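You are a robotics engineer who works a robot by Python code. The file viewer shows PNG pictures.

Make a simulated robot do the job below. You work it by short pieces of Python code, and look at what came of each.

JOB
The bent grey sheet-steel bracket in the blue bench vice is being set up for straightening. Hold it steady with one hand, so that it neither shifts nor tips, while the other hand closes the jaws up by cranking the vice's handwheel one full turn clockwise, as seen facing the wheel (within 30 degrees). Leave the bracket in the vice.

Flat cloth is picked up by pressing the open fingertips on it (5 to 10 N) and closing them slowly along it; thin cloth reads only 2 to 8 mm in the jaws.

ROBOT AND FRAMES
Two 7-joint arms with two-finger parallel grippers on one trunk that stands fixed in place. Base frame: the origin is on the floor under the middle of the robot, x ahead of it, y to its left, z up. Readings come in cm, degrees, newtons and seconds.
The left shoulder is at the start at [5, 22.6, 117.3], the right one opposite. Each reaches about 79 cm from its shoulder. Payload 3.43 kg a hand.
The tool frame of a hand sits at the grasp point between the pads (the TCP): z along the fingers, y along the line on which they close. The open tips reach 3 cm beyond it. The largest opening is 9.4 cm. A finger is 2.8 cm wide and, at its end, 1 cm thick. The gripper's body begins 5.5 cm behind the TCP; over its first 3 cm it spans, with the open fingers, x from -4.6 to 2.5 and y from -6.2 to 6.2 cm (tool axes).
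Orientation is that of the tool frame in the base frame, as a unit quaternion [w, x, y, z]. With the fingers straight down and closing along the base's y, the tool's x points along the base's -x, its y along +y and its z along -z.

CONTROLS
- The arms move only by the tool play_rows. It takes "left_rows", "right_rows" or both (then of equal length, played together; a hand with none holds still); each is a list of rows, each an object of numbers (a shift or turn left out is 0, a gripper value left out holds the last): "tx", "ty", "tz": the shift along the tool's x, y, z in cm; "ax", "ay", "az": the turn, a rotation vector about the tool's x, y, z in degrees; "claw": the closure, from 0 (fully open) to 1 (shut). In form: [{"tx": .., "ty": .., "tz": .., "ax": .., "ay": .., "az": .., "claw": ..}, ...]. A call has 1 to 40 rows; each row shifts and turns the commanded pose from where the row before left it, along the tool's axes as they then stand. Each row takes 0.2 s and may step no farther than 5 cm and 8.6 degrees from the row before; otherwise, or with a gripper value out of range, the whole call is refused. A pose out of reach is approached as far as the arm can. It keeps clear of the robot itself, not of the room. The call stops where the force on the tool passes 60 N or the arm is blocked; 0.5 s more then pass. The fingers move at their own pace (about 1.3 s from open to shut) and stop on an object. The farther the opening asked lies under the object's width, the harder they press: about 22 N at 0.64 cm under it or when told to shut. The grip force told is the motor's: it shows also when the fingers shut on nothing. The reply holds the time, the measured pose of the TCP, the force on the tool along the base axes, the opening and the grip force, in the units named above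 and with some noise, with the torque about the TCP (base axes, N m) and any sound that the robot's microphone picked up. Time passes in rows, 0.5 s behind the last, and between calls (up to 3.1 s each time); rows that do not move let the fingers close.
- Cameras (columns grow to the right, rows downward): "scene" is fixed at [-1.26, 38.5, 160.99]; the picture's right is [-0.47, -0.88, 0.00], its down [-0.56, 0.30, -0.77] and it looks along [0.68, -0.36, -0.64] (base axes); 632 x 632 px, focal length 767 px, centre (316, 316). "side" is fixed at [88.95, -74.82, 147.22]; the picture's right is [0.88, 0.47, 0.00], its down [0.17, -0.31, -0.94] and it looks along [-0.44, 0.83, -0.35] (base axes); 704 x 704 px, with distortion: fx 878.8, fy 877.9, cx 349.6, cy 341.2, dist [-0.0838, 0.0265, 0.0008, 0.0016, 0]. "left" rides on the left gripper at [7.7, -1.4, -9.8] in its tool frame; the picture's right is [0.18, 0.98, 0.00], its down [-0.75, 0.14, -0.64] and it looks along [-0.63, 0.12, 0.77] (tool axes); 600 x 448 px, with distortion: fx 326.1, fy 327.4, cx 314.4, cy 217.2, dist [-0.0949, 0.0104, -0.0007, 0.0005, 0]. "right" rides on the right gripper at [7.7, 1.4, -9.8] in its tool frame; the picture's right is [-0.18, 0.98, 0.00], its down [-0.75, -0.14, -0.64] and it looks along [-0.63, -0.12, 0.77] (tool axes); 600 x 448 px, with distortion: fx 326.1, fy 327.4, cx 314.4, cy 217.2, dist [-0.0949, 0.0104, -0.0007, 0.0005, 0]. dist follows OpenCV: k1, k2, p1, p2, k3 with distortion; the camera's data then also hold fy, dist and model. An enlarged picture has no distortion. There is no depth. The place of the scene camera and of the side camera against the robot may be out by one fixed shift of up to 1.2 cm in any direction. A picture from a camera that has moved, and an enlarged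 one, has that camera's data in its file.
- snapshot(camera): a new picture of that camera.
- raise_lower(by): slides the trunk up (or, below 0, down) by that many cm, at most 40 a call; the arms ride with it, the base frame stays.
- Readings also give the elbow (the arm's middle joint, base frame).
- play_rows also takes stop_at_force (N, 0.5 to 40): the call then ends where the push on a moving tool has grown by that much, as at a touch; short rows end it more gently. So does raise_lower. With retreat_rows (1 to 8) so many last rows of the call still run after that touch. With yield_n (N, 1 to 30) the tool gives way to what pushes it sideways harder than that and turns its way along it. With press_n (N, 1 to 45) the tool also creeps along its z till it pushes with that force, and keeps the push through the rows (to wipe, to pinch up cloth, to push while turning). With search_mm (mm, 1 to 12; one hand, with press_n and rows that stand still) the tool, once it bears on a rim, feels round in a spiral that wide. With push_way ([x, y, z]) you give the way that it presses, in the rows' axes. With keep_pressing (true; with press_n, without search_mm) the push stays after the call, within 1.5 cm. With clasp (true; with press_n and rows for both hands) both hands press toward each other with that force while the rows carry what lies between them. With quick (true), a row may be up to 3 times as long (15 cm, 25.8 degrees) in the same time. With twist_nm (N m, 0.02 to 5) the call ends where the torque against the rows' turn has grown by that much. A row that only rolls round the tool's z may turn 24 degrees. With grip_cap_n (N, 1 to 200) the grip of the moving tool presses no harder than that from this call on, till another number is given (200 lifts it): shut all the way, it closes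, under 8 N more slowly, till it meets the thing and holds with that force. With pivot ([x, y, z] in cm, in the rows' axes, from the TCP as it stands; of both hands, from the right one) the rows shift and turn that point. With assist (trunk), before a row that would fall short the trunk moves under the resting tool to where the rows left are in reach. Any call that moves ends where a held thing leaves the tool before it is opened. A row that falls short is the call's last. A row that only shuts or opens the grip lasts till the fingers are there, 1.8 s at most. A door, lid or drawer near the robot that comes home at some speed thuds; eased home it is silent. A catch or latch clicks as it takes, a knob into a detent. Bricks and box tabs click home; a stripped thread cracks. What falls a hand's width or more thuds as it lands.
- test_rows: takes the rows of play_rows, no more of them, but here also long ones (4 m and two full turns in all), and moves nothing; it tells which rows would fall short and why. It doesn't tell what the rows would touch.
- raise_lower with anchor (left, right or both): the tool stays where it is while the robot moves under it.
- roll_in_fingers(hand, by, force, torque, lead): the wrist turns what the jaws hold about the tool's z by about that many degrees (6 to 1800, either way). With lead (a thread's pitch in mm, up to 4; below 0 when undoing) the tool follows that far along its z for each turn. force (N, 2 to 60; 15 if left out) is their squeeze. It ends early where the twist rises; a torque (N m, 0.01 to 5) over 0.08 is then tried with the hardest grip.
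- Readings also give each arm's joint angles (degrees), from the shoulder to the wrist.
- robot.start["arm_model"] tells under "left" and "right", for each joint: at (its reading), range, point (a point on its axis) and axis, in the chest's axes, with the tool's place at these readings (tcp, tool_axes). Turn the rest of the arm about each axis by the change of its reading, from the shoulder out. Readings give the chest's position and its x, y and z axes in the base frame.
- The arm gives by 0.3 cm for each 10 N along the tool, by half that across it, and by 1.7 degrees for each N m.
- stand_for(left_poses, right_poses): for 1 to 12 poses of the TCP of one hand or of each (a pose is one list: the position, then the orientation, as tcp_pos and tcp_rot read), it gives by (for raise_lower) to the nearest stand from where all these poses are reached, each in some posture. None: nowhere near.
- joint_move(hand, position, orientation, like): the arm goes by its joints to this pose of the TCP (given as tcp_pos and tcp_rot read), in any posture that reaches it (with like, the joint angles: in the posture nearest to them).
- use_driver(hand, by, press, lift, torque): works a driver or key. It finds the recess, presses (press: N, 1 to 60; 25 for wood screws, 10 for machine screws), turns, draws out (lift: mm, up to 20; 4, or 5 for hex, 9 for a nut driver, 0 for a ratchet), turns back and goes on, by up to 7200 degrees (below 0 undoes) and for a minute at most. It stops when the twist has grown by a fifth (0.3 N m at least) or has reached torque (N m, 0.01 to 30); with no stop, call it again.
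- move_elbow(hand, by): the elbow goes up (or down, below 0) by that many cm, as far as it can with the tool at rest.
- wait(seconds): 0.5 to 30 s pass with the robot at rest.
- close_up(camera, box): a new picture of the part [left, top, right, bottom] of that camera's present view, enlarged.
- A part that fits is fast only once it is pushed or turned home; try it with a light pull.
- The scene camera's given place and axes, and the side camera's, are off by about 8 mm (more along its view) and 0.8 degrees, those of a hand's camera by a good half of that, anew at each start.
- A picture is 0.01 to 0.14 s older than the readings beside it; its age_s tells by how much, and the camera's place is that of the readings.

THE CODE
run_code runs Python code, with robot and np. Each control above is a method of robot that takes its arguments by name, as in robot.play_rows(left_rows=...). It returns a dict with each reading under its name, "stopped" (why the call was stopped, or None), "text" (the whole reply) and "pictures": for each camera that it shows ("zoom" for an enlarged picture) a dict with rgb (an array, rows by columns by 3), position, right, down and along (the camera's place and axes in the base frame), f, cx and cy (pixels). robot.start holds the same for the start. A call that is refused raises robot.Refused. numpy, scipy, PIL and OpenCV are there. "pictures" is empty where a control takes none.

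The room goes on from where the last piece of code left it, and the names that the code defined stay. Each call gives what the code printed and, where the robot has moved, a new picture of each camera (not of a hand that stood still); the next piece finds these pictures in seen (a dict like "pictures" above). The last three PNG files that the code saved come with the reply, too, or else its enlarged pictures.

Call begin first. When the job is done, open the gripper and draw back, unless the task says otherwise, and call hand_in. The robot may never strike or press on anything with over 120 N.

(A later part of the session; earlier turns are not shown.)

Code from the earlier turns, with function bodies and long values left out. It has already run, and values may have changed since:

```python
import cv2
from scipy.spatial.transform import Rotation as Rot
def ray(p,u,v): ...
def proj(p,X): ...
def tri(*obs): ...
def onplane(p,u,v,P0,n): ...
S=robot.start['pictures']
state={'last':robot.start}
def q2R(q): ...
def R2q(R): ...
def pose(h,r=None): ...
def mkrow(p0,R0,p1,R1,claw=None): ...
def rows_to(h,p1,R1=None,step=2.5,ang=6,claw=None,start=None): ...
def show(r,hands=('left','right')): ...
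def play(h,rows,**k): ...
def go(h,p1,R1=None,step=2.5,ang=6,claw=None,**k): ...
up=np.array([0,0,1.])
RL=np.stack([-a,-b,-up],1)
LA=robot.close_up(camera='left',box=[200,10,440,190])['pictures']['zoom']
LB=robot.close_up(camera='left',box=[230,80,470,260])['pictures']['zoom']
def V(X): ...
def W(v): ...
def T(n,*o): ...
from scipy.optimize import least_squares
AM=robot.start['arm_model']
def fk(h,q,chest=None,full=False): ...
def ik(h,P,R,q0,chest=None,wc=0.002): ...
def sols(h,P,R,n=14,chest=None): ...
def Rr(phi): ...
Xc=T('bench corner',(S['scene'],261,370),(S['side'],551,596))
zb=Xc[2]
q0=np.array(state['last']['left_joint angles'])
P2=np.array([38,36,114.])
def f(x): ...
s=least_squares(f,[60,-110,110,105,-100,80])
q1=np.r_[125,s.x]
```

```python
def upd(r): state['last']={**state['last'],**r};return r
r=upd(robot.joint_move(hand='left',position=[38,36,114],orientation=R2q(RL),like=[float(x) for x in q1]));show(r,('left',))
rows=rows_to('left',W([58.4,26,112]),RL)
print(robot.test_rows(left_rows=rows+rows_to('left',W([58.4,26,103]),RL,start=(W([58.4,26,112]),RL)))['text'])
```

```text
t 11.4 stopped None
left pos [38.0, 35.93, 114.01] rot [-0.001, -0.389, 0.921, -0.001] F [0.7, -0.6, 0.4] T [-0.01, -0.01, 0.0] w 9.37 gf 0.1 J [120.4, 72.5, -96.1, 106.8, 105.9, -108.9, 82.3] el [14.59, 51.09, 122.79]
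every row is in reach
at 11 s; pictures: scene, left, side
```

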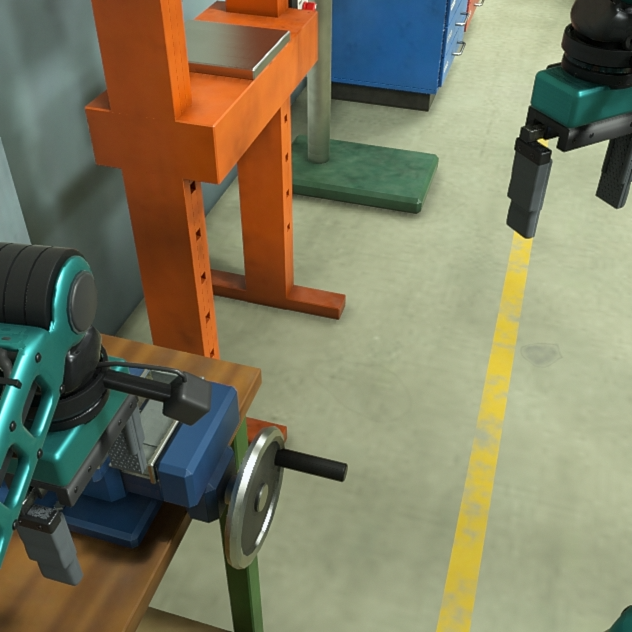

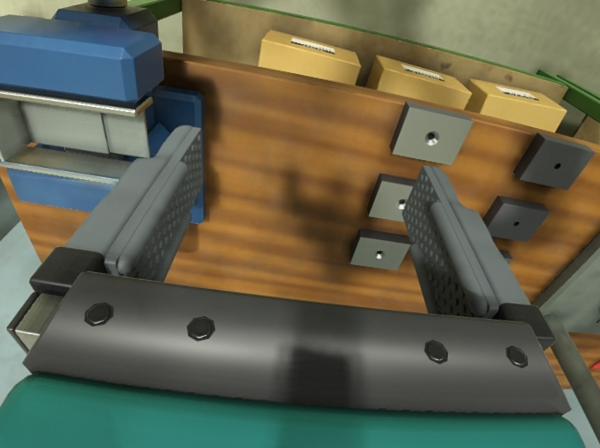

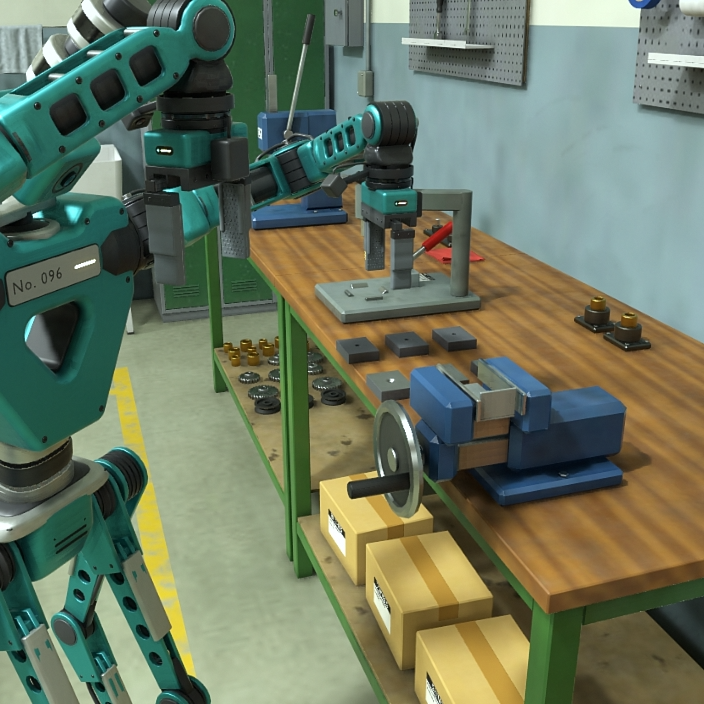

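```python
Pm=W([24,30,104])
rows=rows_to('right',Pm,Rr(0),ang=7)
rows2=rows_to('right',W([27,24,93]),Rr(0),start=(Pm,Rr(0)))
print(Pm,len(rows),len(rows2))
t=robot.test_rows(right_rows=rows+rows2)['text'];print(t)
if 'every row' in t:
    r=play('right',rows+rows2);show(r)
```

```text
[ 38.22  -3.86 104.  ] 22 6
every row is in reach
t 17.5 stopped None
left pos [37.99, 35.94, 113.99] rot [-0.001, -0.389, 0.921, -0.001] F [1.0, 0.2, 0.0] T [0.0, -0.01, 0.0] w 9.37 gf 0.1 J [120.5, 72.4, -95.9, 106.6, 106.1, -109.3, 82.3] el [14.81, 51.07, 122.6]
right pos [35.95, 2.46, 92.98] rot [-0.274, 0.651, 0.278, 0.651] F [0.5, 0.0, 0.4] T [-0.01, -0.03, 0.0] w 9.39 gf 0.2 J [-11.3, 16.8, -37.0, 122.9, -155.0, 14.5, -18.3] el [0.9, -30.18, 88.0]
at 18 s; pictures: scene, right, side
```

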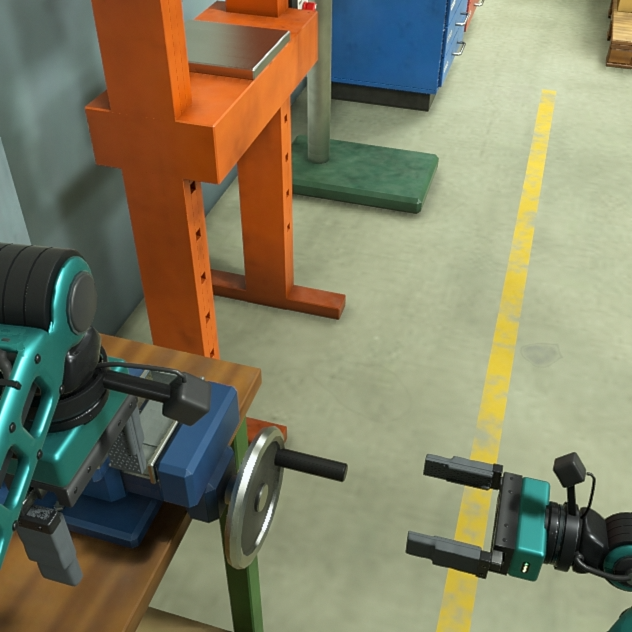

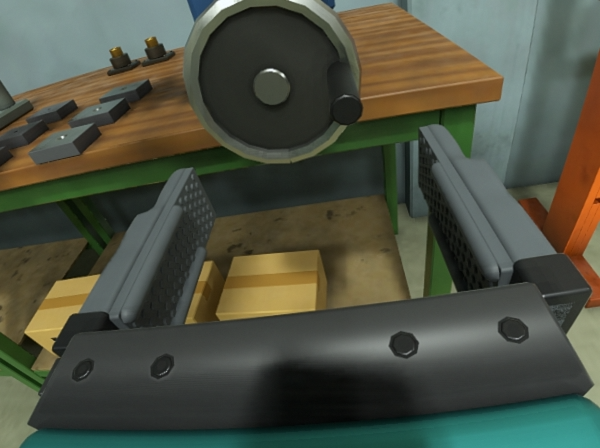

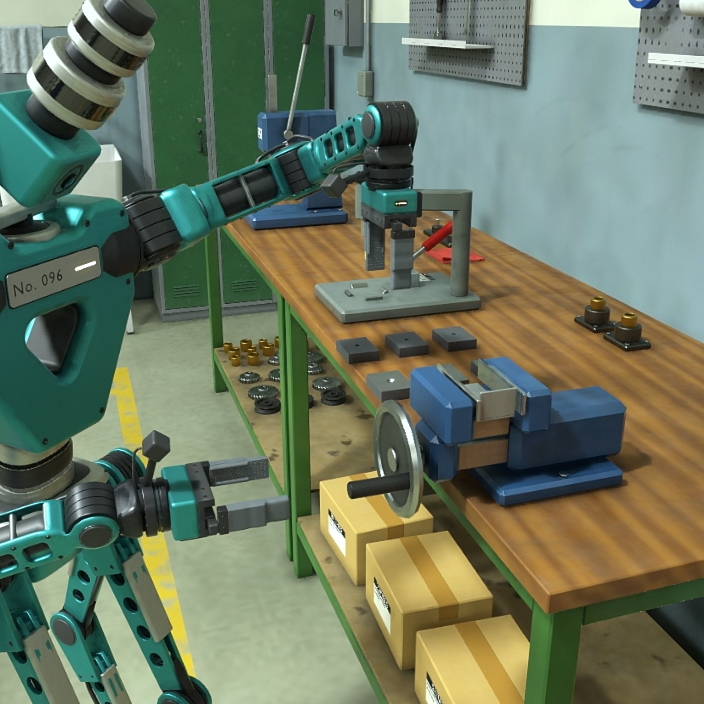

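```python
def zoom_at(cam,X,half,pic=None):
    pic=pic or robot.snapshot(camera=cam)['pictures'][cam]
    u,v=proj(pic,X)[0];H,Wd=pic['rgb'].shape[:2];hv=half*H/Wd
    u=np.clip(u,half,Wd-half);v=np.clip(v,hv,H-hv)
    return robot.close_up(camera=cam,box=[int(u-half),int(v-hv),int(u+half),int(v+hv)])['pictures']['zoom']
Xw=W([44,22,92.2])
RV=[];RP=[]
for phi,Pv in ((0,[30,22,96]),(90,[30,25,92.2]),(-90,[30,19,92.2])):
    r=go('right',W(Pv),Rr(phi),ang=8)
    RV.append(zoom_at('right',Xw,130));RP.append(pose('right'))
```

```text
t 18.2 stopped None
right pos [36.46, 3.69, 94.19] rot [-0.271, 0.653, 0.274, 0.652] F [-0.1, -0.5, 0.5] T [-0.02, 0.01, 0.03] w 9.39 gf 0.0 J [-11.2, 12.4, -36.7, 123.5, -157.3, 18.3, -18.8] el [0.8, -27.91, 87.61]
t 20.9 stopped None
right pos [38.81, 4.02, 92.09] rot [0.658, -0.651, 0.269, -0.265] F [-0.3, 0.2, 0.4] T [-0.03, 0.02, 0.02] w 9.39 gf 0.0 J [-9.5, 9.0, -33.6, 116.2, -137.8, 16.6, 51.7] el [1.71, -26.55, 87.15]
t 23.0 stopped None
right pos [37.84, 4.72, 92.15] rot [0.705, -0.538, 0.459, -0.049] F [0.0, 0.5, -0.7] T [0.02, 0.02, 0.0] w 9.39 gf 0.0 J [-9.0, 10.3, -36.8, 116.9, -149.8, 15.2, 99.8] el [1.84, -26.92, 87.36]
at 23 s; pictures: scene, right, side, 027_zoom.png, 030_zoom.png, 033_zoom.png
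```

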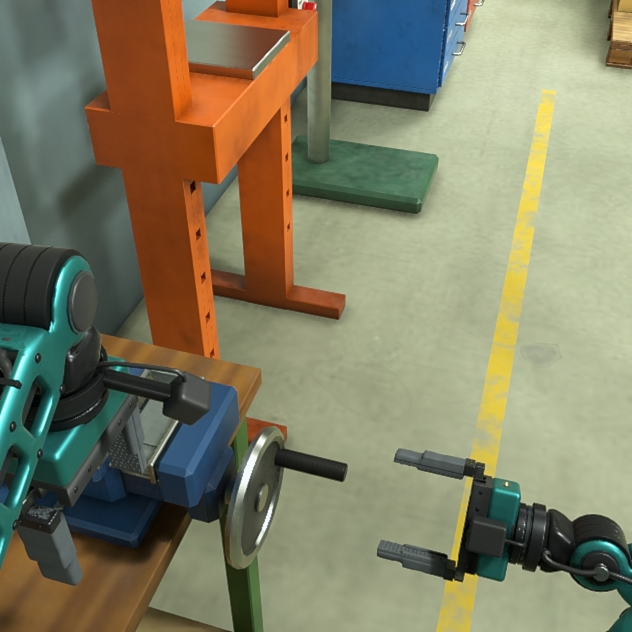

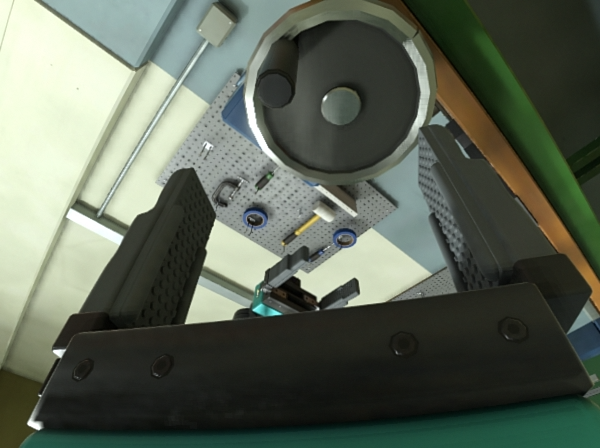

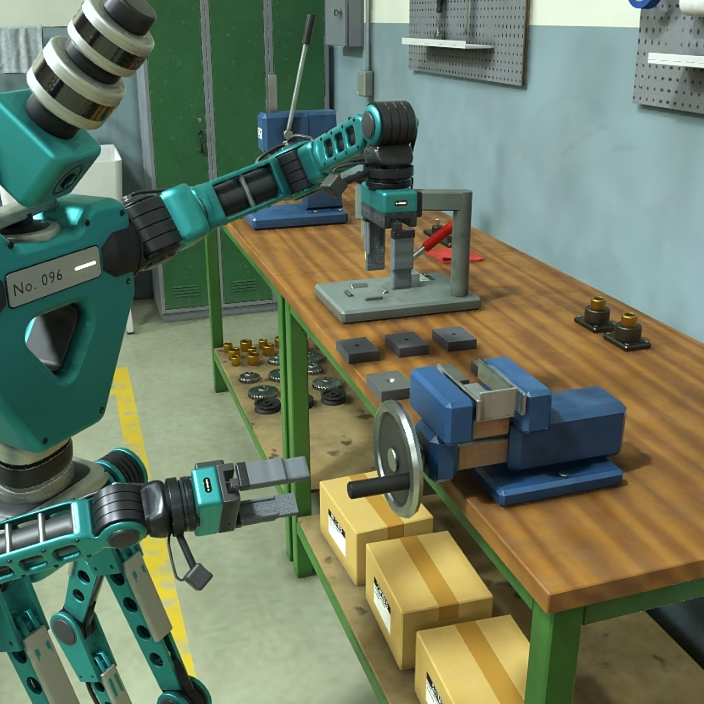

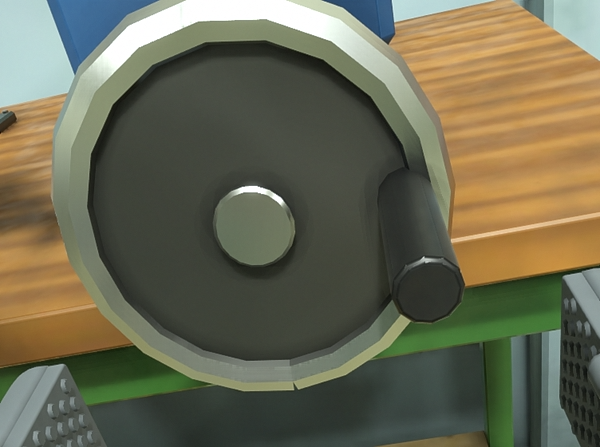

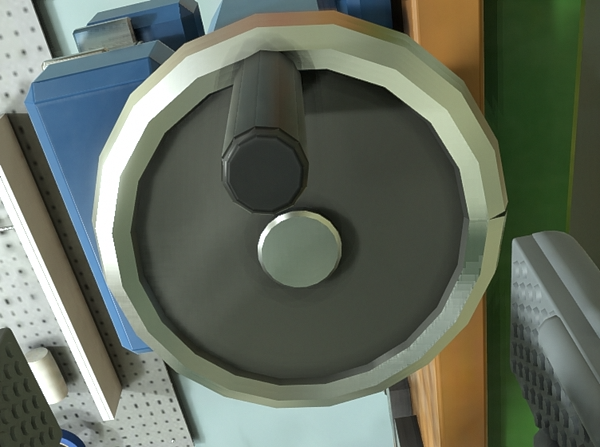

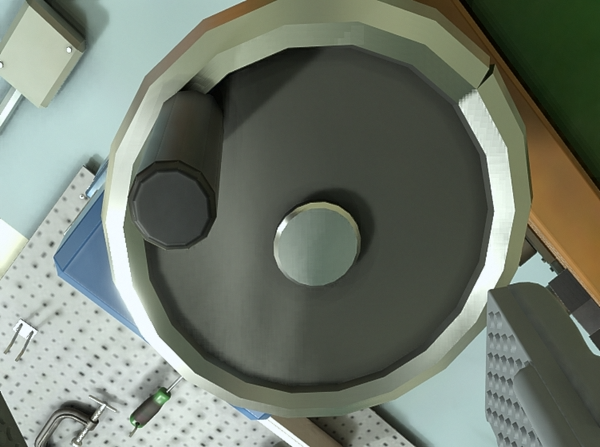

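```python
print(r['text'])
Hub=T('hub',(RV[0],254,229),(RV[1],299,251),(RV[2],317,246))
He=T('handle end',(RV[0],428,291),(RV[1],265,173),(RV[2],173,206))
T('seam',(RV[0],296,388),(RV[1],505,214),(RV[2],493,66))
```

```text
time: 23.0
left_tcp_pos: [38.01, 35.92, 114.0]
left_tcp_rot: [-0.001, -0.389, 0.921, 0.0]
left_contact_force: [-1.0, -0.1, -0.5]
left_wrist_torque: [-0.01, 0.01, 0.01]
left_gripper_width: 9.37
left_gripper_force: 0.1
left_joint angles: [120.4, 72.4, -95.9, 106.6, 106.0, -109.2, 82.3]
left_elbow: [14.81, 51.07, 122.6]
right_tcp_pos: [37.84, 4.72, 92.15]
right_tcp_rot: [0.705, -0.538, 0.459, -0.049]
right_contact_force: [0.0, 0.5, -0.7]
right_wrist_torque: [0.02, 0.02, 0.0]
right_gripper_width: 9.39
right_gripper_force: 0.0
right_joint angles: [-9.0, 10.3, -36.8, 116.9, -149.8, 15.2, 99.8]
right_elbow: [1.84, -26.92, 87.36]
right hand out of reach, approached as far as the arm can: row 5 (row 5: the arm would meet the robot's body; short by 0.1 cm and 3.0 degrees)
right joints allow a turn about the tool's z of: [0.0, -290.0]
trunk travel left (down, up): [-20.0, 6.7]
chest position: [-0.0, -0.02, 117.32]
chest axes: [[1.0, 0.0, 0.0], [0.0, 1.0, 0.0001], [0.0, -0.0001, 1.0]]
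hub [46.6  18.4  92.35] V [45.76 20.39 92.35] res [0.48 0.2  0.31]
handle end [45.36  8.72 92.3 ] V [37.98 26.29 92.3 ] res [0.39 0.15 0.26]
seam [46.83 18.76 84.54] V [46.18 20.3  84.54] res [0.43 0.15 0.34]
at 23 s; pictures: none, as the robot has not moved
```

```python
r=upd(robot.move_elbow(hand='right',by=10));print(r['text'])
rows=rows_to('right',W([31,22,92.3]),Rr(30),ang=8)
rows+=rows_to('right',W([31,22,92.3]),Rr(-60),ang=8,start=(W([31,22,92.3]),Rr(30)))
print(robot.test_rows(right_rows=rows)['text'])
```

```text
time: 23.5
left_tcp_pos: [38.01, 35.93, 114.0]
left_tcp_rot: [-0.001, -0.389, 0.921, -0.001]
left_contact_force: [-0.1, -0.6, 0.0]
left_wrist_torque: [0.01, 0.01, 0.0]
left_gripper_width: 9.37
left_gripper_force: 0.0
left_joint angles: [120.4, 72.4, -95.9, 106.6, 106.0, -109.2, 82.3]
left_elbow: [14.81, 51.07, 122.6]
right_tcp_pos: [37.83, 4.72, 92.17]
right_tcp_rot: [0.705, -0.539, 0.458, -0.05]
right_contact_force: [0.3, -0.3, -0.2]
right_wrist_torque: [-0.03, -0.02, 0.01]
right_gripper_width: 9.39
right_gripper_force: 0.0
right_joint angles: [-9.0, 10.3, -36.8, 116.9, -149.8, 15.2, 99.7]
right_elbow: [1.84, -26.92, 87.36]
right hand out of reach, approached as far as the arm can: row 1
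trunk travel left (down, up): [-20.0, 6.7]
chest position: [-0.0, -0.01, 117.32]
chest axes: [[1.0, 0.0, 0.0], [0.0, 1.0, 0.0], [0.0, 0.0, 1.0]]
right hand would fall short: row 9, 10, 11, 12, 13, 14 (row 9: the arm would meet the robot's body; short by 0.1 cm and 7.0 degrees; another posture of the arm reaches the last pose; with assist the robot looks for a place from which the rows are in reach)
at 24 s; pictures: scene, side
```

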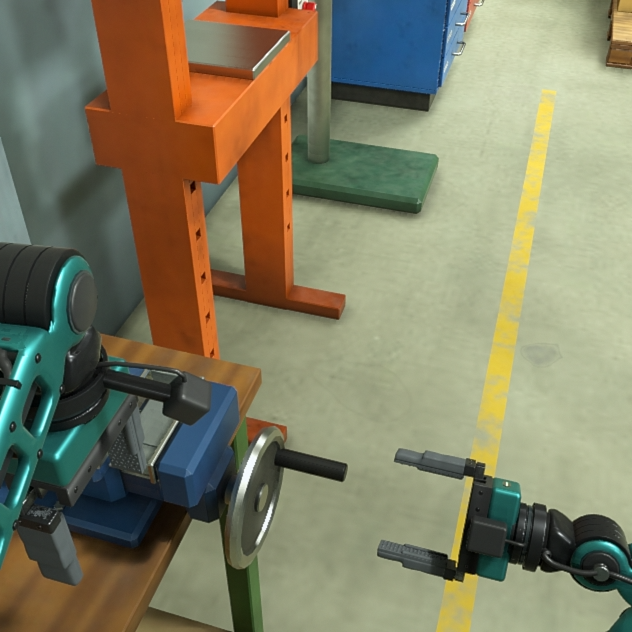

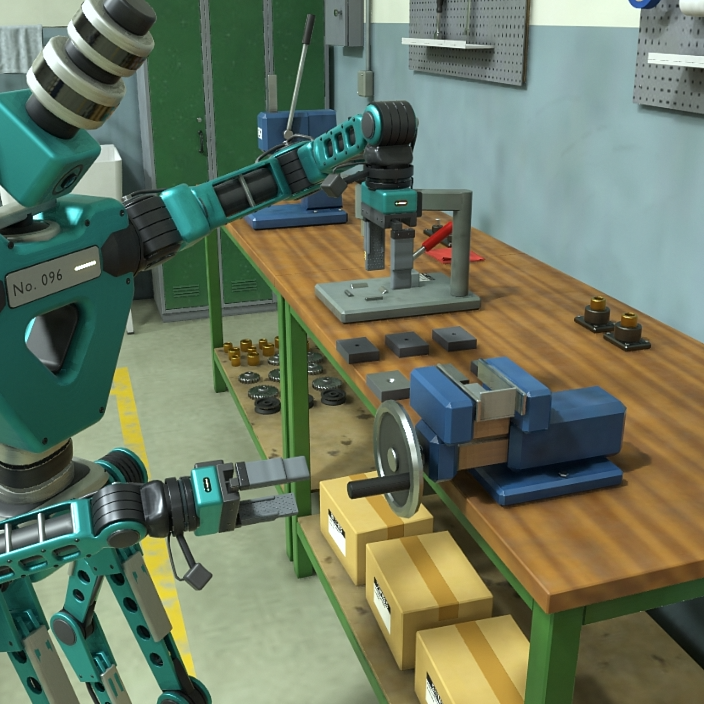

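```python
q0=np.array(state['last']['right_joint angles'])
def ikj1(h,P,R,j1,x0):
    def f(x):
        q=np.r_[j1,x];p,r=fk(h,q);return np.r_[p-P,Rot.from_matrix(r.T@R).as_rotvec()*30]
    s=least_squares(f,x0);return np.r_[j1,s.x],np.linalg.norm(s.fun)
P2=W([28,25,92.3])
for j1 in (20,40,60):
    q1,e=ikj1('right',P2,Rr(90),j1,[30,-70,115,-60,-20,0]);print(q1,e,fk('right',q1,None,True)[2][3])
q1,e=ikj1('right',P2,Rr(90),45,[30,-70,115,-60,-20,0])
for t in np.linspace(0,1,9):
    p,R,pts=fk('right',q0+(q1-q0)*t,None,True);print(round(t,2),V(p),V(R[:,2]),pts[3])
```

```text
[ 20.    35.92 -70.72 119.58 -57.28 -27.13  -2.68] 1.9818286523809302e-12 [ 14.41 -38.87  93.38]
[ 40.    38.25 -92.86 119.58 -60.75 -41.45  12.47] 2.3877483687409234e-14 [ 21.05 -39.81  98.03]
[  60.     34.2  -115.08  119.58  -58.86  -56.28   23.87] 5.1742235675536815e-09 [ 27.22 -38.15 103.51]
0.0 [29.99 23.76 92.25] [ 1.  0. -0.] [  1.87 -26.82  87.33]
0.12 [30.83 20.64 96.58] [ 0.98 -0.11  0.16] [  5.25 -28.42  87.44]
0.25 [30.74 18.26 99.54] [ 0.94 -0.19  0.27] [  8.53 -30.04  88.01]
0.38 [ 30.28  16.82 101.11] [ 0.91 -0.24  0.34] [ 11.65 -31.66  89.03]
0.5 [ 29.83  16.37 101.36] [ 0.9  -0.25  0.36] [ 14.53 -33.28  90.46]
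0.62 [ 29.55  16.94 100.43] [ 0.92 -0.23  0.33] [ 17.11 -34.9   92.25]
0.75 [29.34 18.55 98.45] [ 0.95 -0.19  0.26] [ 19.35 -36.51  94.36]
0.88 [28.94 21.23 95.64] [ 0.98 -0.11  0.14] [ 21.19 -38.1   96.73]
1.0 [28.  25.  92.3] [ 1.  0. -0.] [ 22.61 -39.66  99.29]
at 24 s; pictures: none, as the robot has not moved
```

```python
r=upd(robot.joint_move(hand='right',position=[float(x) for x in P2],orientation=R2q(Rr(90)),like=[float(x) for x in q1]));show(r,('right',))
def extra(r):
    for l in r['text'].split('\n'):
        if not (l.startswith(('left_','right_','time','trunk','chest axes'))):print('   >',l)
extra(r)
r=go('right',W([31,22,96]),Rr(10),ang=8);extra(r)
RV.append(zoom_at('right',Xw,130));RP.append(pose('right'))
r=go('right',W([31,21,92.3]),Rr(-70),ang=8);extra(r)
RV.append(zoom_at('right',Xw,130));RP.append(pose('right'))
```

```text
t 26.2 stopped None
right pos [37.48, 2.43, 92.24] rot [-0.654, 0.655, -0.266, 0.268] F [-0.4, 0.2, 0.5] T [0.03, 0.01, 0.04] w 9.39 gf 0.0 J [41.5, 38.2, -94.3, 119.5, -60.8, -42.3, 13.3] el [21.53, -39.64, 98.53]
   > chest position: [-0.03, 0.0, 117.32]
t 28.6 stopped None
right pos [37.43, 6.76, 96.18] rot [-0.328, 0.674, 0.215, 0.626] F [-0.2, 0.9, 0.1] T [0.0, 0.0, 0.02] w 9.39 gf 0.0 J [61.7, 27.2, -110.1, 121.8, -47.2, -58.9, -65.8] el [29.24, -34.71, 103.43]
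   > right joints allow a turn about the tool's z of: [280.0, -140.0]
   > chest position: [-0.04, -0.01, 117.37]
t 30.9 stopped None
right pos [36.62, 7.44, 92.14] rot [0.147, 0.377, 0.598, 0.692] F [-0.8, -1.1, 0.5] T [-0.02, 0.01, -0.01] w 9.39 gf 0.0 J [71.6, 17.0, -127.9, 115.5, -49.0, -71.3, -130.6] el [32.55, -29.7, 106.95]
   > right joints allow a turn about the tool's z of: [360.0, -60.0]
   > chest position: [-0.04, 0.01, 117.29]
at 31 s; pictures: scene, right, side, 041_zoom.png, 044_zoom.png
```

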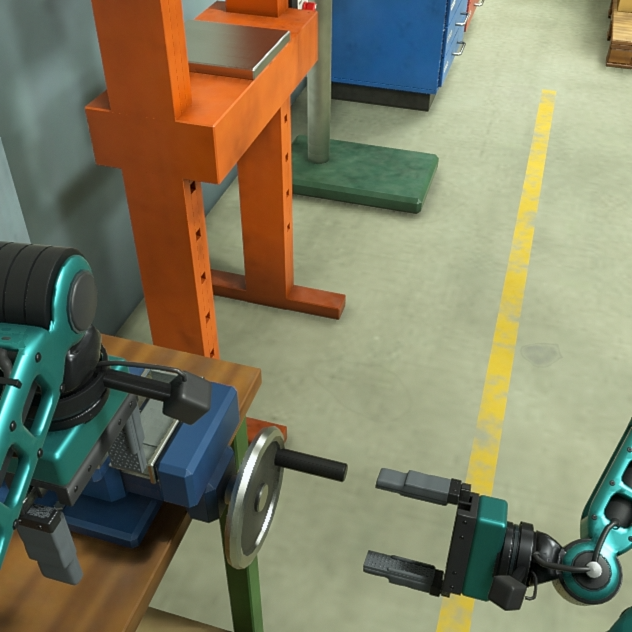

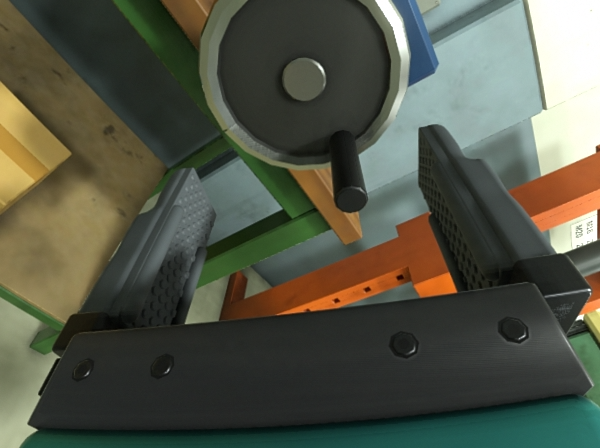

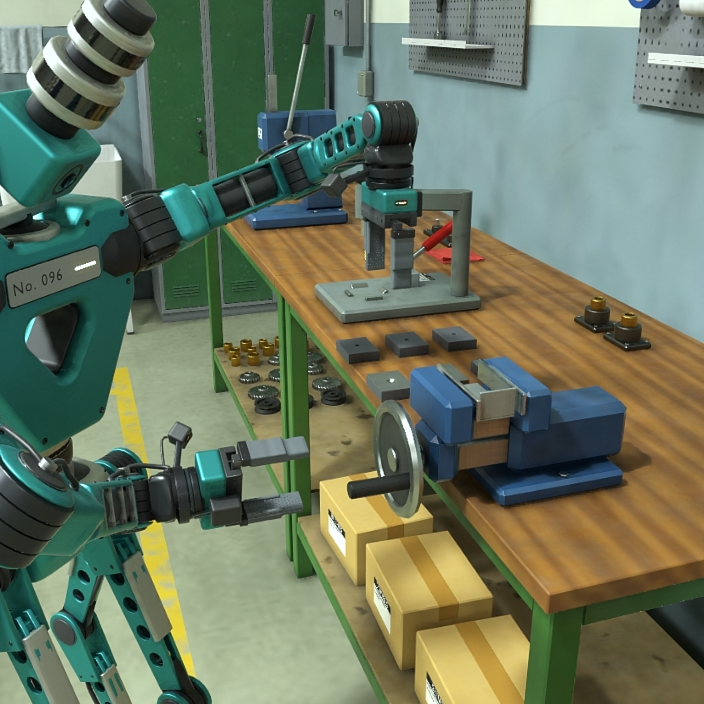

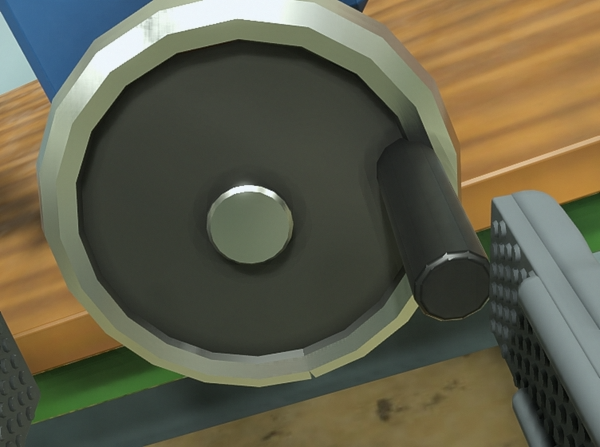

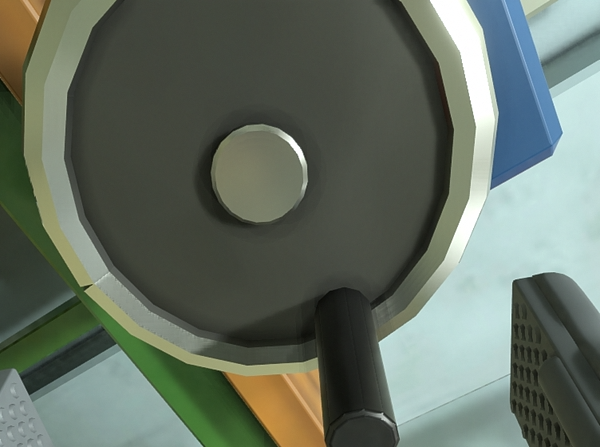

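```python
RV.append(seen['right']);RP.append(pose('right'))
obsR={'hub':[(0,254,229),(1,299,251),(2,317,246),(3,249,227),(4,258,177)],
 'he':[(0,428,291),(1,265,173),(2,173,206),(3,453,288),(5,350.7,199.5)],
 'seam':[(0,296,388),(1,505,214),(2,493,66),(3,312,376),(4,85,288)],
 'seam_in':[(0,291,361),(1,470,219),(2,473,89),(3,304,350),(4,108,274)]}
def corr(p,Rt,c):
    dR=Rt@Rot.from_rotvec(c[:3]).as_matrix()@Rt.T
    o=dict(p);o['position']=np.array(p['position'])+Rt@c[3:6]
    for k in('right','down','along'):o[k]=dR@np.array(p[k])
    return o
def bundle(obs,views,poses,init):
    names=list(obs)
    def f(x):
        c=x[:6];res=[c[:3]/np.radians(0.5),c[3:]/0.4]
        for i,n in enumerate(names):
            X=x[6+3*i:9+3*i]
            for k,u,v in obs[n]:
                p=corr(views[k],poses[k][1],c)
                res.append((proj(p,X)[0]-[u,v])/p['f']/0.003)
        return np.concatenate(res)
    x0=np.r_[np.zeros(6),np.concatenate([tri(*[(views[k],u,v) for k,u,v in obs[n]])[0] for n in names])]
    s=least_squares(f,x0);print('rot',np.degrees(s.x[:3]),'pos',s.x[3:6],'rms',np.sqrt(np.mean(s.fun[6:]**2)))
    out={}
    for i,n in enumerate(names):out[n]=s.x[6+3*i:9+3*i];print(n,out[n],'V',V(out[n]))
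    return s.x[:6],out
cR,ptsR=bundle(obsR,RV,RP,None)
```

```text
rot [-0.27 -0.95  0.07] pos [ 0.13  0.25 -0.03] rms 1.1105503276456314
hub [46.13 17.82 92.06] V [45.02 20.46 92.06]
he [45.11  8.45 92.06] V [37.61 26.3  92.06]
seam [46.21 17.87 84.53] V [45.11 20.49 84.53]
seam_in [46.44 18.17 85.52] V [45.49 20.44 85.52]
at 31 s; pictures: none, as the robot has not moved
```

```python
def RLy(psi): return RL@Rot.from_rotvec([0,0,np.radians(psi)]).as_matrix()
Xl=W([58.3,25.9,101.5])
LV=[];LP=[]
r=go('left',W([58.3,25.9,114]),RL);extra(r)
for psi in (170,85,0):
    r=go('left',W([58.3,25.9,110]),RLy(psi),ang=8);extra(r)
    play('left',[{}])
    LV.append(zoom_at('left',Xl,110));LP.append(pose('left'))
```

```text
t 33.3 stopped None
left pos [59.27, 23.53, 113.95] rot [0.001, -0.385, 0.923, 0.002] F [-0.1, -0.2, 0.6] T [0.0, 0.0, 0.04] w 9.37 gf 0.0 J [109.0, 23.6, -97.9, 46.7, 102.7, -102.0, 68.5] el [32.05, 33.09, 126.47]
   > left joints allow a turn about the tool's z of: [240.0, -100.0]
   > chest position: [-0.16, 0.07, 117.37]
t 38.2 stopped None
left pos [59.24, 23.34, 109.91] rot [0.001, 0.884, 0.468, 0.002] F [0.5, -1.0, 1.0] T [-0.02, 0.04, 0.01] w 9.37 gf 0.1 J [103.6, 26.7, -92.9, 52.3, 97.5, -99.8, -98.2] el [32.48, 34.5, 123.5]
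   > left joints allow a turn about the tool's z of: [70.0, -270.0]
   > chest position: [-0.01, 0.05, 117.12]
t 41.1 stopped None
left pos [59.18, 23.79, 110.01] rot [-0.003, 0.338, 0.941, -0.001] F [0.0, 0.3, -0.2] T [0.06, -0.02, 0.01] w 9.37 gf 0.0 J [105.2, 25.8, -97.1, 50.3, 101.0, -98.8, -15.1] el [32.43, 34.06, 124.48]
   > left joints allow a turn about the tool's z of: [150.0, -190.0]
   > chest position: [-0.01, 0.02, 117.17]
t 44.0 stopped None
left pos [59.37, 23.41, 110.07] rot [-0.001, -0.386, 0.923, 0.0] F [0.2, -0.1, 0.8] T [-0.01, -0.01, -0.02] w 9.37 gf 0.0 J [106.3, 25.3, -99.9, 50.2, 103.3, -97.4, 70.0] el [32.22, 34.07, 124.62]
   > left joints allow a turn about the tool's z of: [240.0, -100.0]
   > chest position: [-0.02, 0.02, 117.2]
at 44 s; pictures: scene, left, side, 050_zoom.png, 054_zoom.png, 058_zoom.png
```

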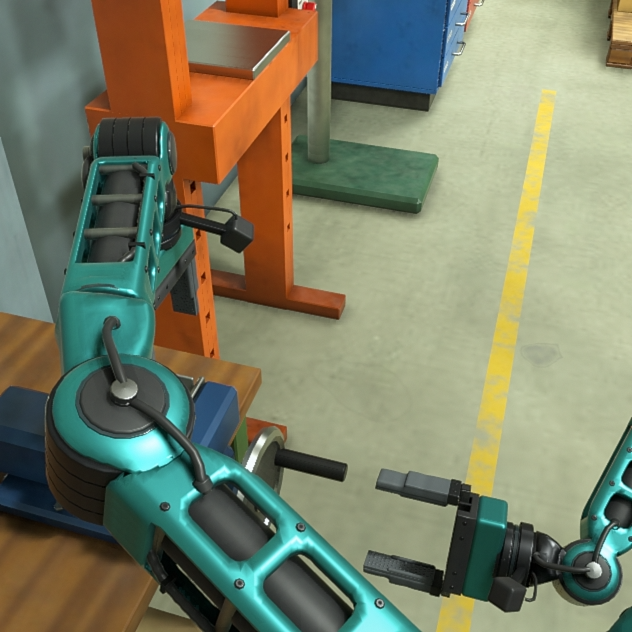

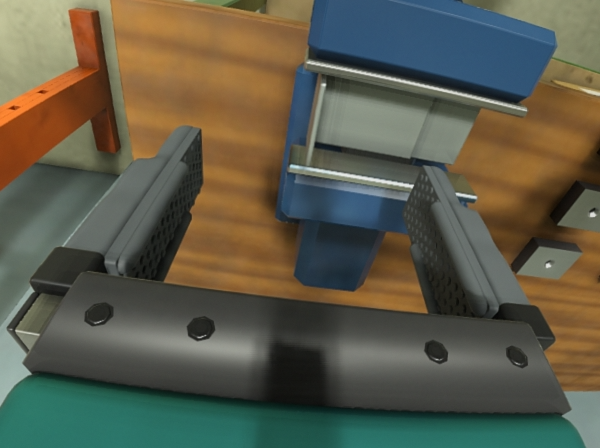

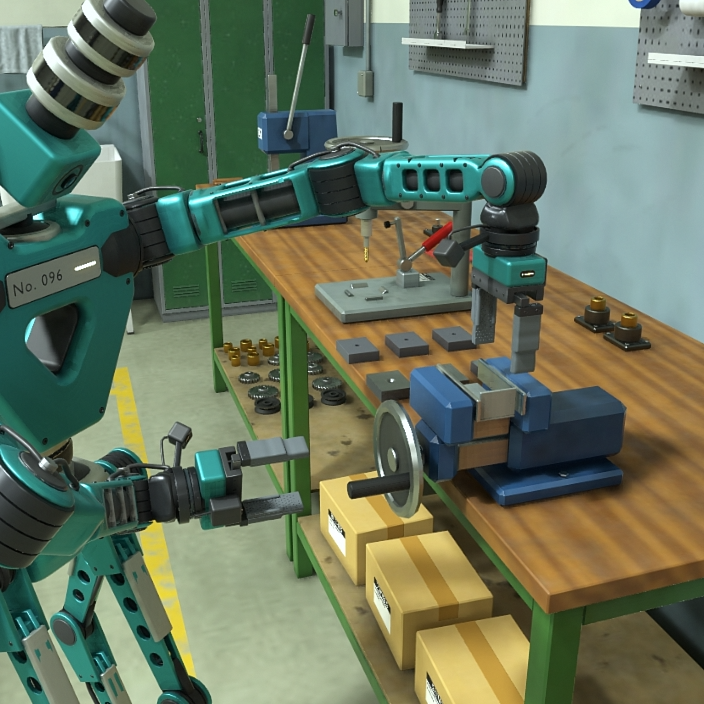

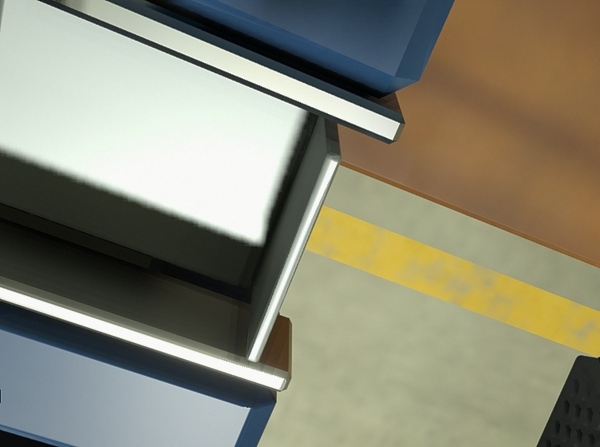

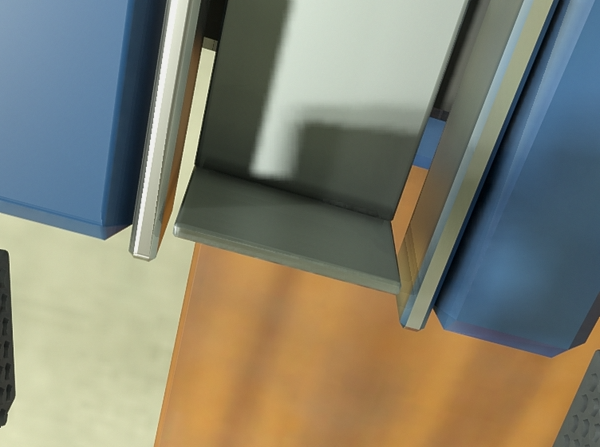

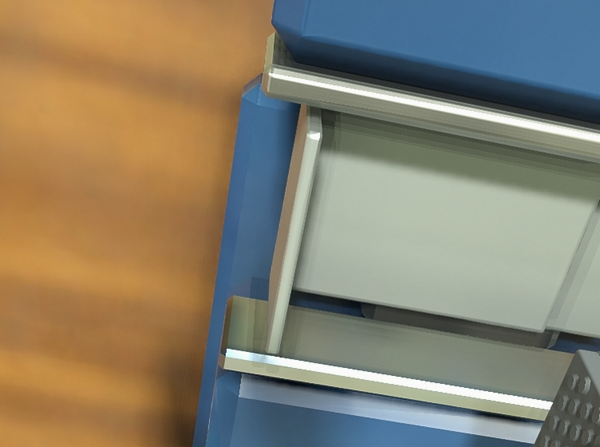

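```python
LV+= [LA,LB];LP+=[(None,RL),(None,RL)]
obsL={'lipM':[(0,253,362),(1,176,232),(2,314,134),(3,80,119),(4,100,192)],
'lipF':[(0,333,157),(1,400,288),(2,273,355),(3,78,310),(4,86,327)],
'plM':[(0,285,383),(1,142,259),(2,267,84),(3,39,77),(4,68,156)],
'plF':[(0,398,132),(1,412,328),(2,223,360),(3,43,321),(4,55,329)],
'baseF':[(1,391,221),(2,293,289),(3,108,266),(4,104,268)],
'baseM':[(1,197,166),(0,250,287)],
}
cL,ptsL=bundle(obsL,LV,LP,None)
```

```text
rot [ 0.19  0.84 -0.41] pos [-0.08  0.13  0.1 ] rms 0.7378679399297964
lipM [ 57.53  21.61 102.4 ] V [ 55.7   25.95 102.4 ]
lipF [ 60.92  25.2  102.45] V [ 60.64  25.86 102.45]
plM [ 57.85  20.43 101.84] V [ 55.09  27.   101.84]
plF [ 62.23  24.97 101.88] V [ 61.4   26.96 101.88]
baseF [60.68 25.35 99.17] V [60.58 25.58 99.17]
baseM [57.4  21.88 99.  ] V [55.81 25.67 99.  ]
at 44 s; pictures: none, as the robot has not moved
```

```python
RG=Rot.from_rotvec(up*np.radians(0.6)).as_matrix()@RL
play('left',[{'claw':0.8}])
r=go('left',W([58.2,25.9,106.2]),RG,step=1.2)
r=play('left',[{},{}]);show(r,('left',));print(V(pose('left')[0]))
zz=zoom_at('left',W([58.2,25.9,102.4]),90)
sz=robot.close_up(camera='side',box=[440,330,560,450])['pictures']['zoom']
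p=corr(zz,pose('left')[1],cL)
print(proj(p,[ptsL['lipM'],ptsL['lipF']]))
```

```text
t 46.9 stopped None
left pos [59.45, 23.51, 106.22] rot [0.003, -0.389, 0.921, 0.0] F [-0.6, -0.3, 0.4] T [0.02, 0.02, -0.01] w 1.85 gf 0.1 J [102.8, 27.8, -99.8, 55.4, 101.2, -93.1, 72.7] el [31.98, 35.09, 123.17]
t 47.4 stopped None
left pos [59.37, 23.5, 106.09] rot [0.002, -0.389, 0.921, -0.001] F [-0.4, 0.0, 0.2] T [-0.02, -0.02, -0.01] w 1.85 gf 0.0 J [102.8, 27.8, -99.8, 55.3, 101.2, -93.1, 72.7] el [31.98, 35.09, 123.17]
[ 58.34  25.94 106.09]
[[325.43  74.96]
 [264.69 377.44]]
at 47 s; pictures: scene, left, side, 064_zoom.png, 065_zoom.png
```

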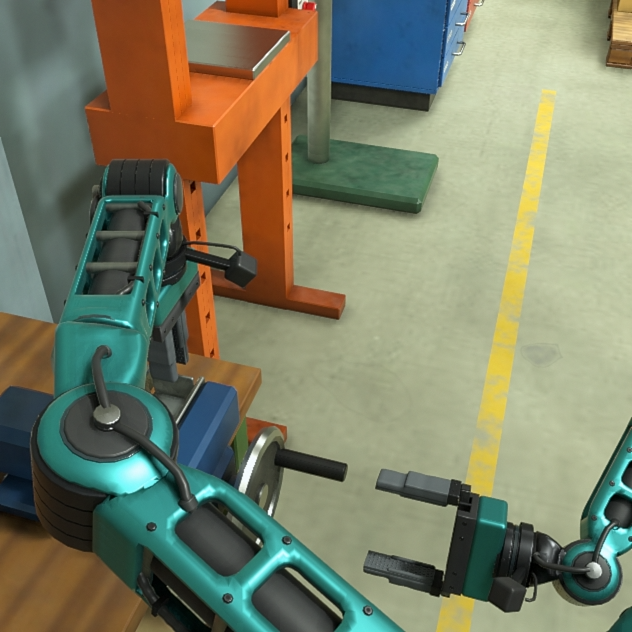

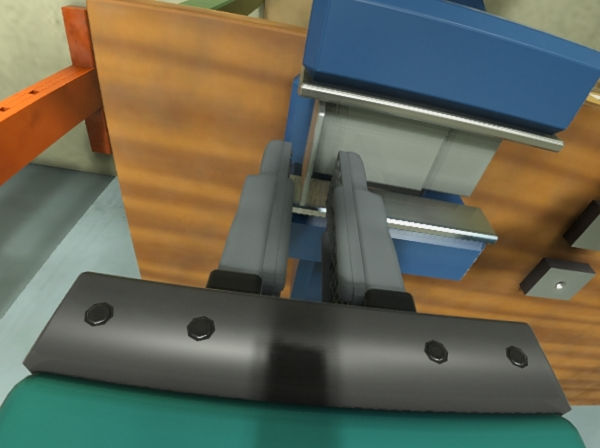

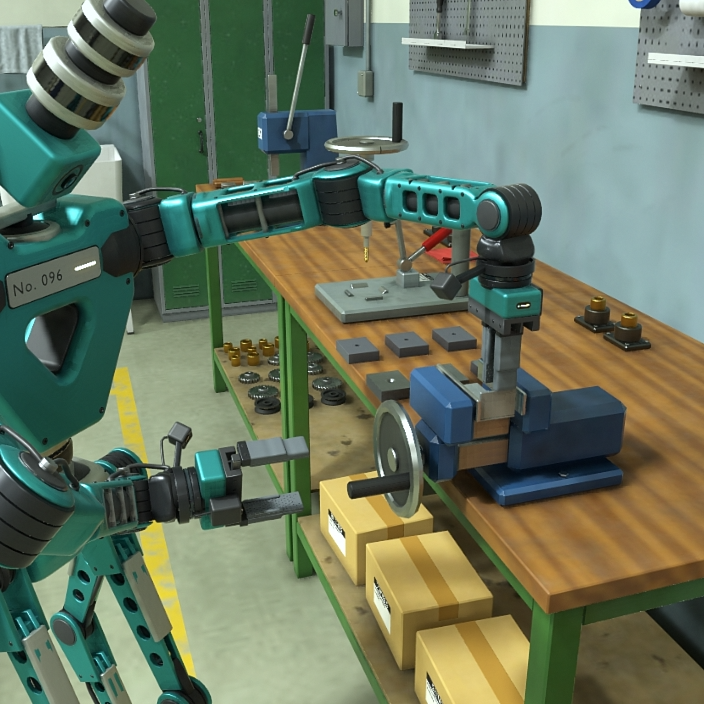

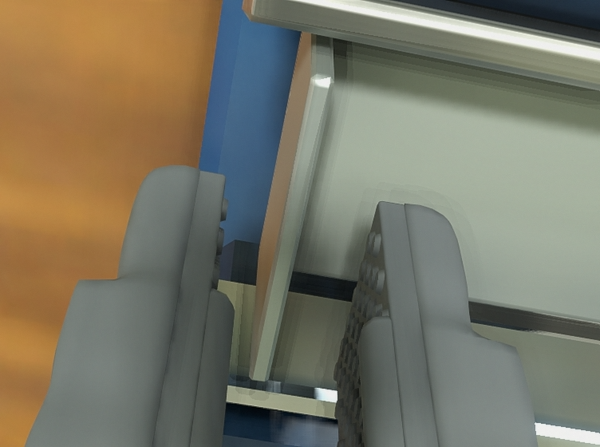

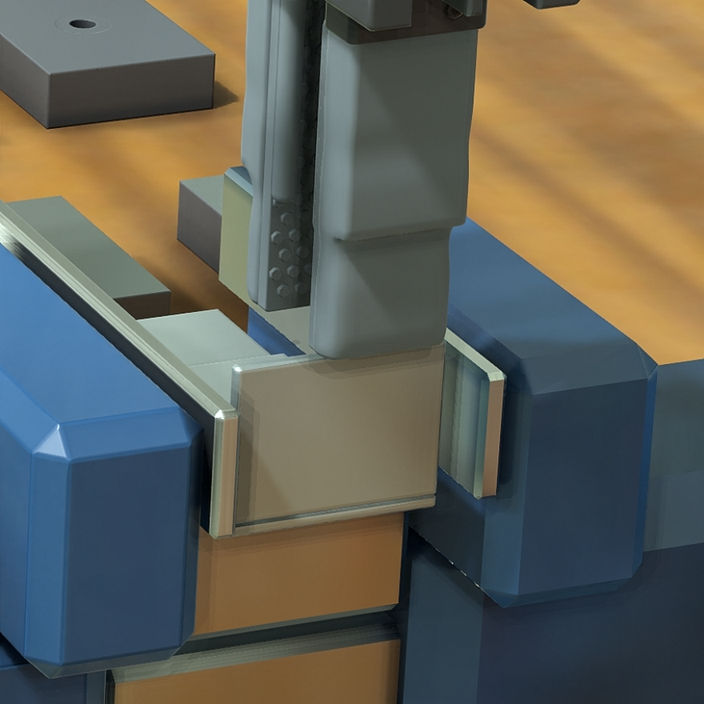

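```python
r=go('left',W([58.25,25.9,103.1]),RG,step=0.5,stop_at_force=4);extra(r)
r=play('left',[{'claw':0.9},{},{}]);show(r,('left',));print(V(pose('left')[0]))
BOXL=[225,70,465,250]
zz0=robot.close_up(camera='left',box=BOXL)['pictures']['zoom']
sz0=robot.close_up(camera='side',box=[440,330,560,450])['pictures']['zoom']
p=corr(zz0,pose('left')[1],cL)
print(proj(p,[ptsL['lipM'],ptsL['lipF']]))
```

```text
t 49.1 stopped None
left pos [59.29, 23.49, 103.13] rot [0.002, -0.393, 0.919, 0.0] F [0.4, -0.3, -0.3] T [0.0, 0.0, 0.01] w 1.85 gf 0.1 J [100.6, 28.6, -101.8, 57.4, 101.2, -89.3, 74.1] el [32.15, 34.94, 122.0]
   > left joints allow a turn about the tool's z of: [240.0, -100.0]
   > chest position: [-0.06, 0.03, 117.25]
t 50.1 stopped None
left pos [59.29, 23.47, 103.13] rot [0.002, -0.393, 0.919, 0.0] F [-0.1, -0.1, 0.1] T [0.01, 0.02, -0.03] w 0.85 gf 0.0 J [100.6, 28.6, -101.7, 57.4, 101.2, -89.3, 74.1] el [32.15, 34.94, 122.0]
[ 58.27  25.91 103.13]
[[232.34 203.35]
 [179.97 443.55]]
at 50 s; pictures: scene, left, side, 069_zoom.png, 070_zoom.png
```

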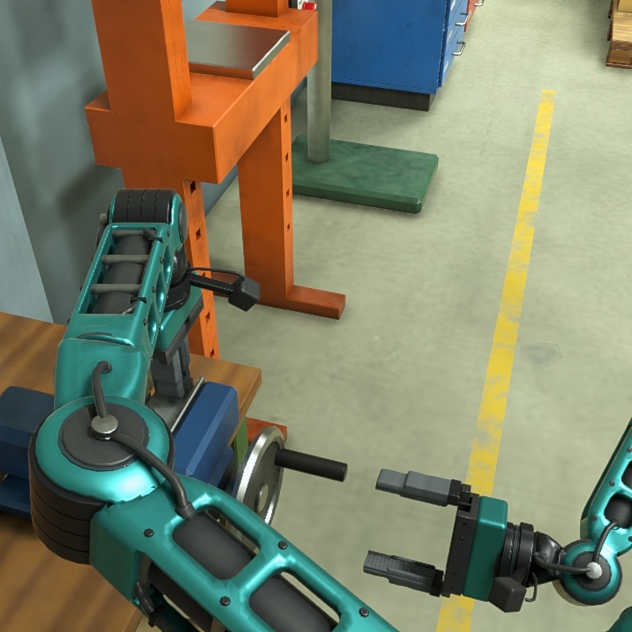

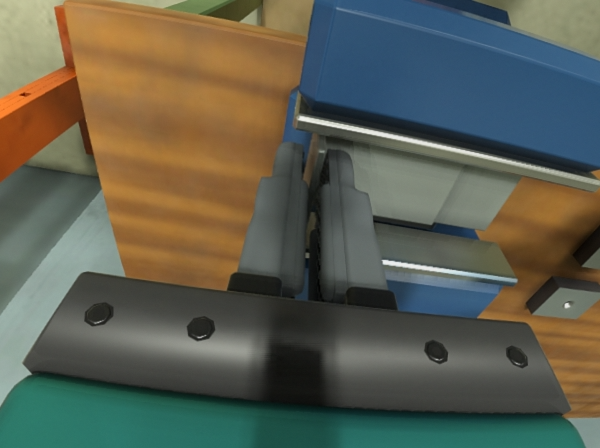

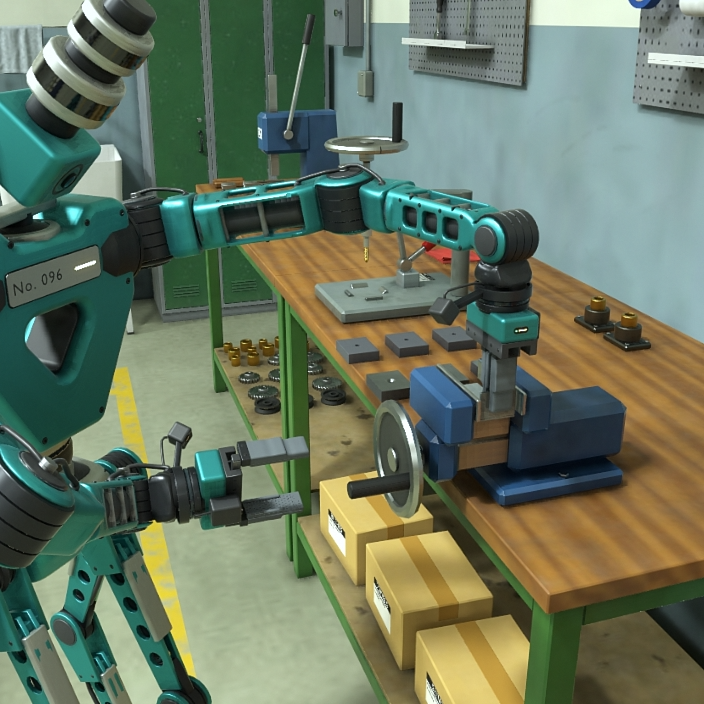

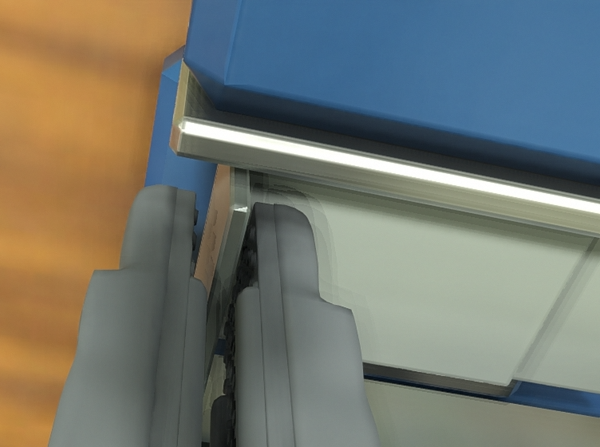

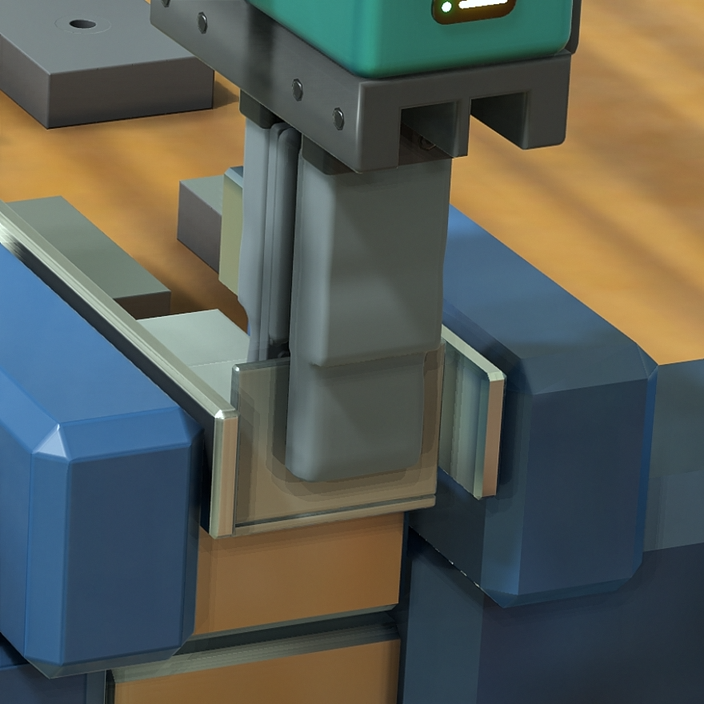

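```python
r=play('left',[{'claw':1.0},{},{},{},{}]);show(r,('left',));extra(r);print(V(pose('left')[0]))
PL0=pose('left')
zz1=robot.close_up(camera='left',box=BOXL)['pictures']['zoom']
sz1=robot.close_up(camera='side',box=[440,330,560,450])['pictures']['zoom']
def shift(p0,p1,u,v,h=16,s=25):
    g0=cv2.cvtColor(np.ascontiguousarray(p0['rgb']),cv2.COLOR_RGB2GRAY).astype(np.float32);g1=cv2.cvtColor(np.ascontiguousarray(p1['rgb']),cv2.COLOR_RGB2GRAY).astype(np.float32)
    t=g0[v-h:v+h,u-h:u+h];w=g1[v-h-s:v+h+s,u-h-s:u+h+s]
    m=cv2.matchTemplate(w,t,cv2.TM_CCOEFF_NORMED);_,c,_,l=cv2.minMaxLoc(m);return (l[0]-s,l[1]-s,round(c,2))
def sidecheck(p1):
    for n,(u,v) in dict(tail=(217,312),lipM=(240,370),lipFbot=(434,502),movplate=(222,412),movjaw=(55,445),fixplate=(496,376)).items():
        print('  ',n,shift(sz0,p1,u,v,14,24))
sidecheck(sz1)
```

```text
t 51.5 stopped None
left pos [59.28, 23.47, 103.14] rot [0.003, -0.393, 0.919, 0.0] F [0.7, 0.5, 0.8] T [-0.01, 0.05, 0.05] w 0.25 gf 21.8 J [100.6, 28.5, -101.8, 57.4, 101.2, -89.4, 74.2] el [32.2, 35.26, 121.99]
   > left joints allow a turn about the tool's z of: [240.0, -100.0]
   > chest position: [-0.07, 0.03, 117.25]
[ 58.26  25.9  103.14]
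   tail (-11, 0, 0.98)
   lipM (1, 1, 0.94)
   lipFbot (-2, -1, 0.99)
   movplate (0, 0, 0.99)
   movjaw (0, 0, 1.0)
   fixplate (0, 0, 1.0)
at 52 s; pictures: scene, left, side, 073_zoom.png, 074_zoom.png
```

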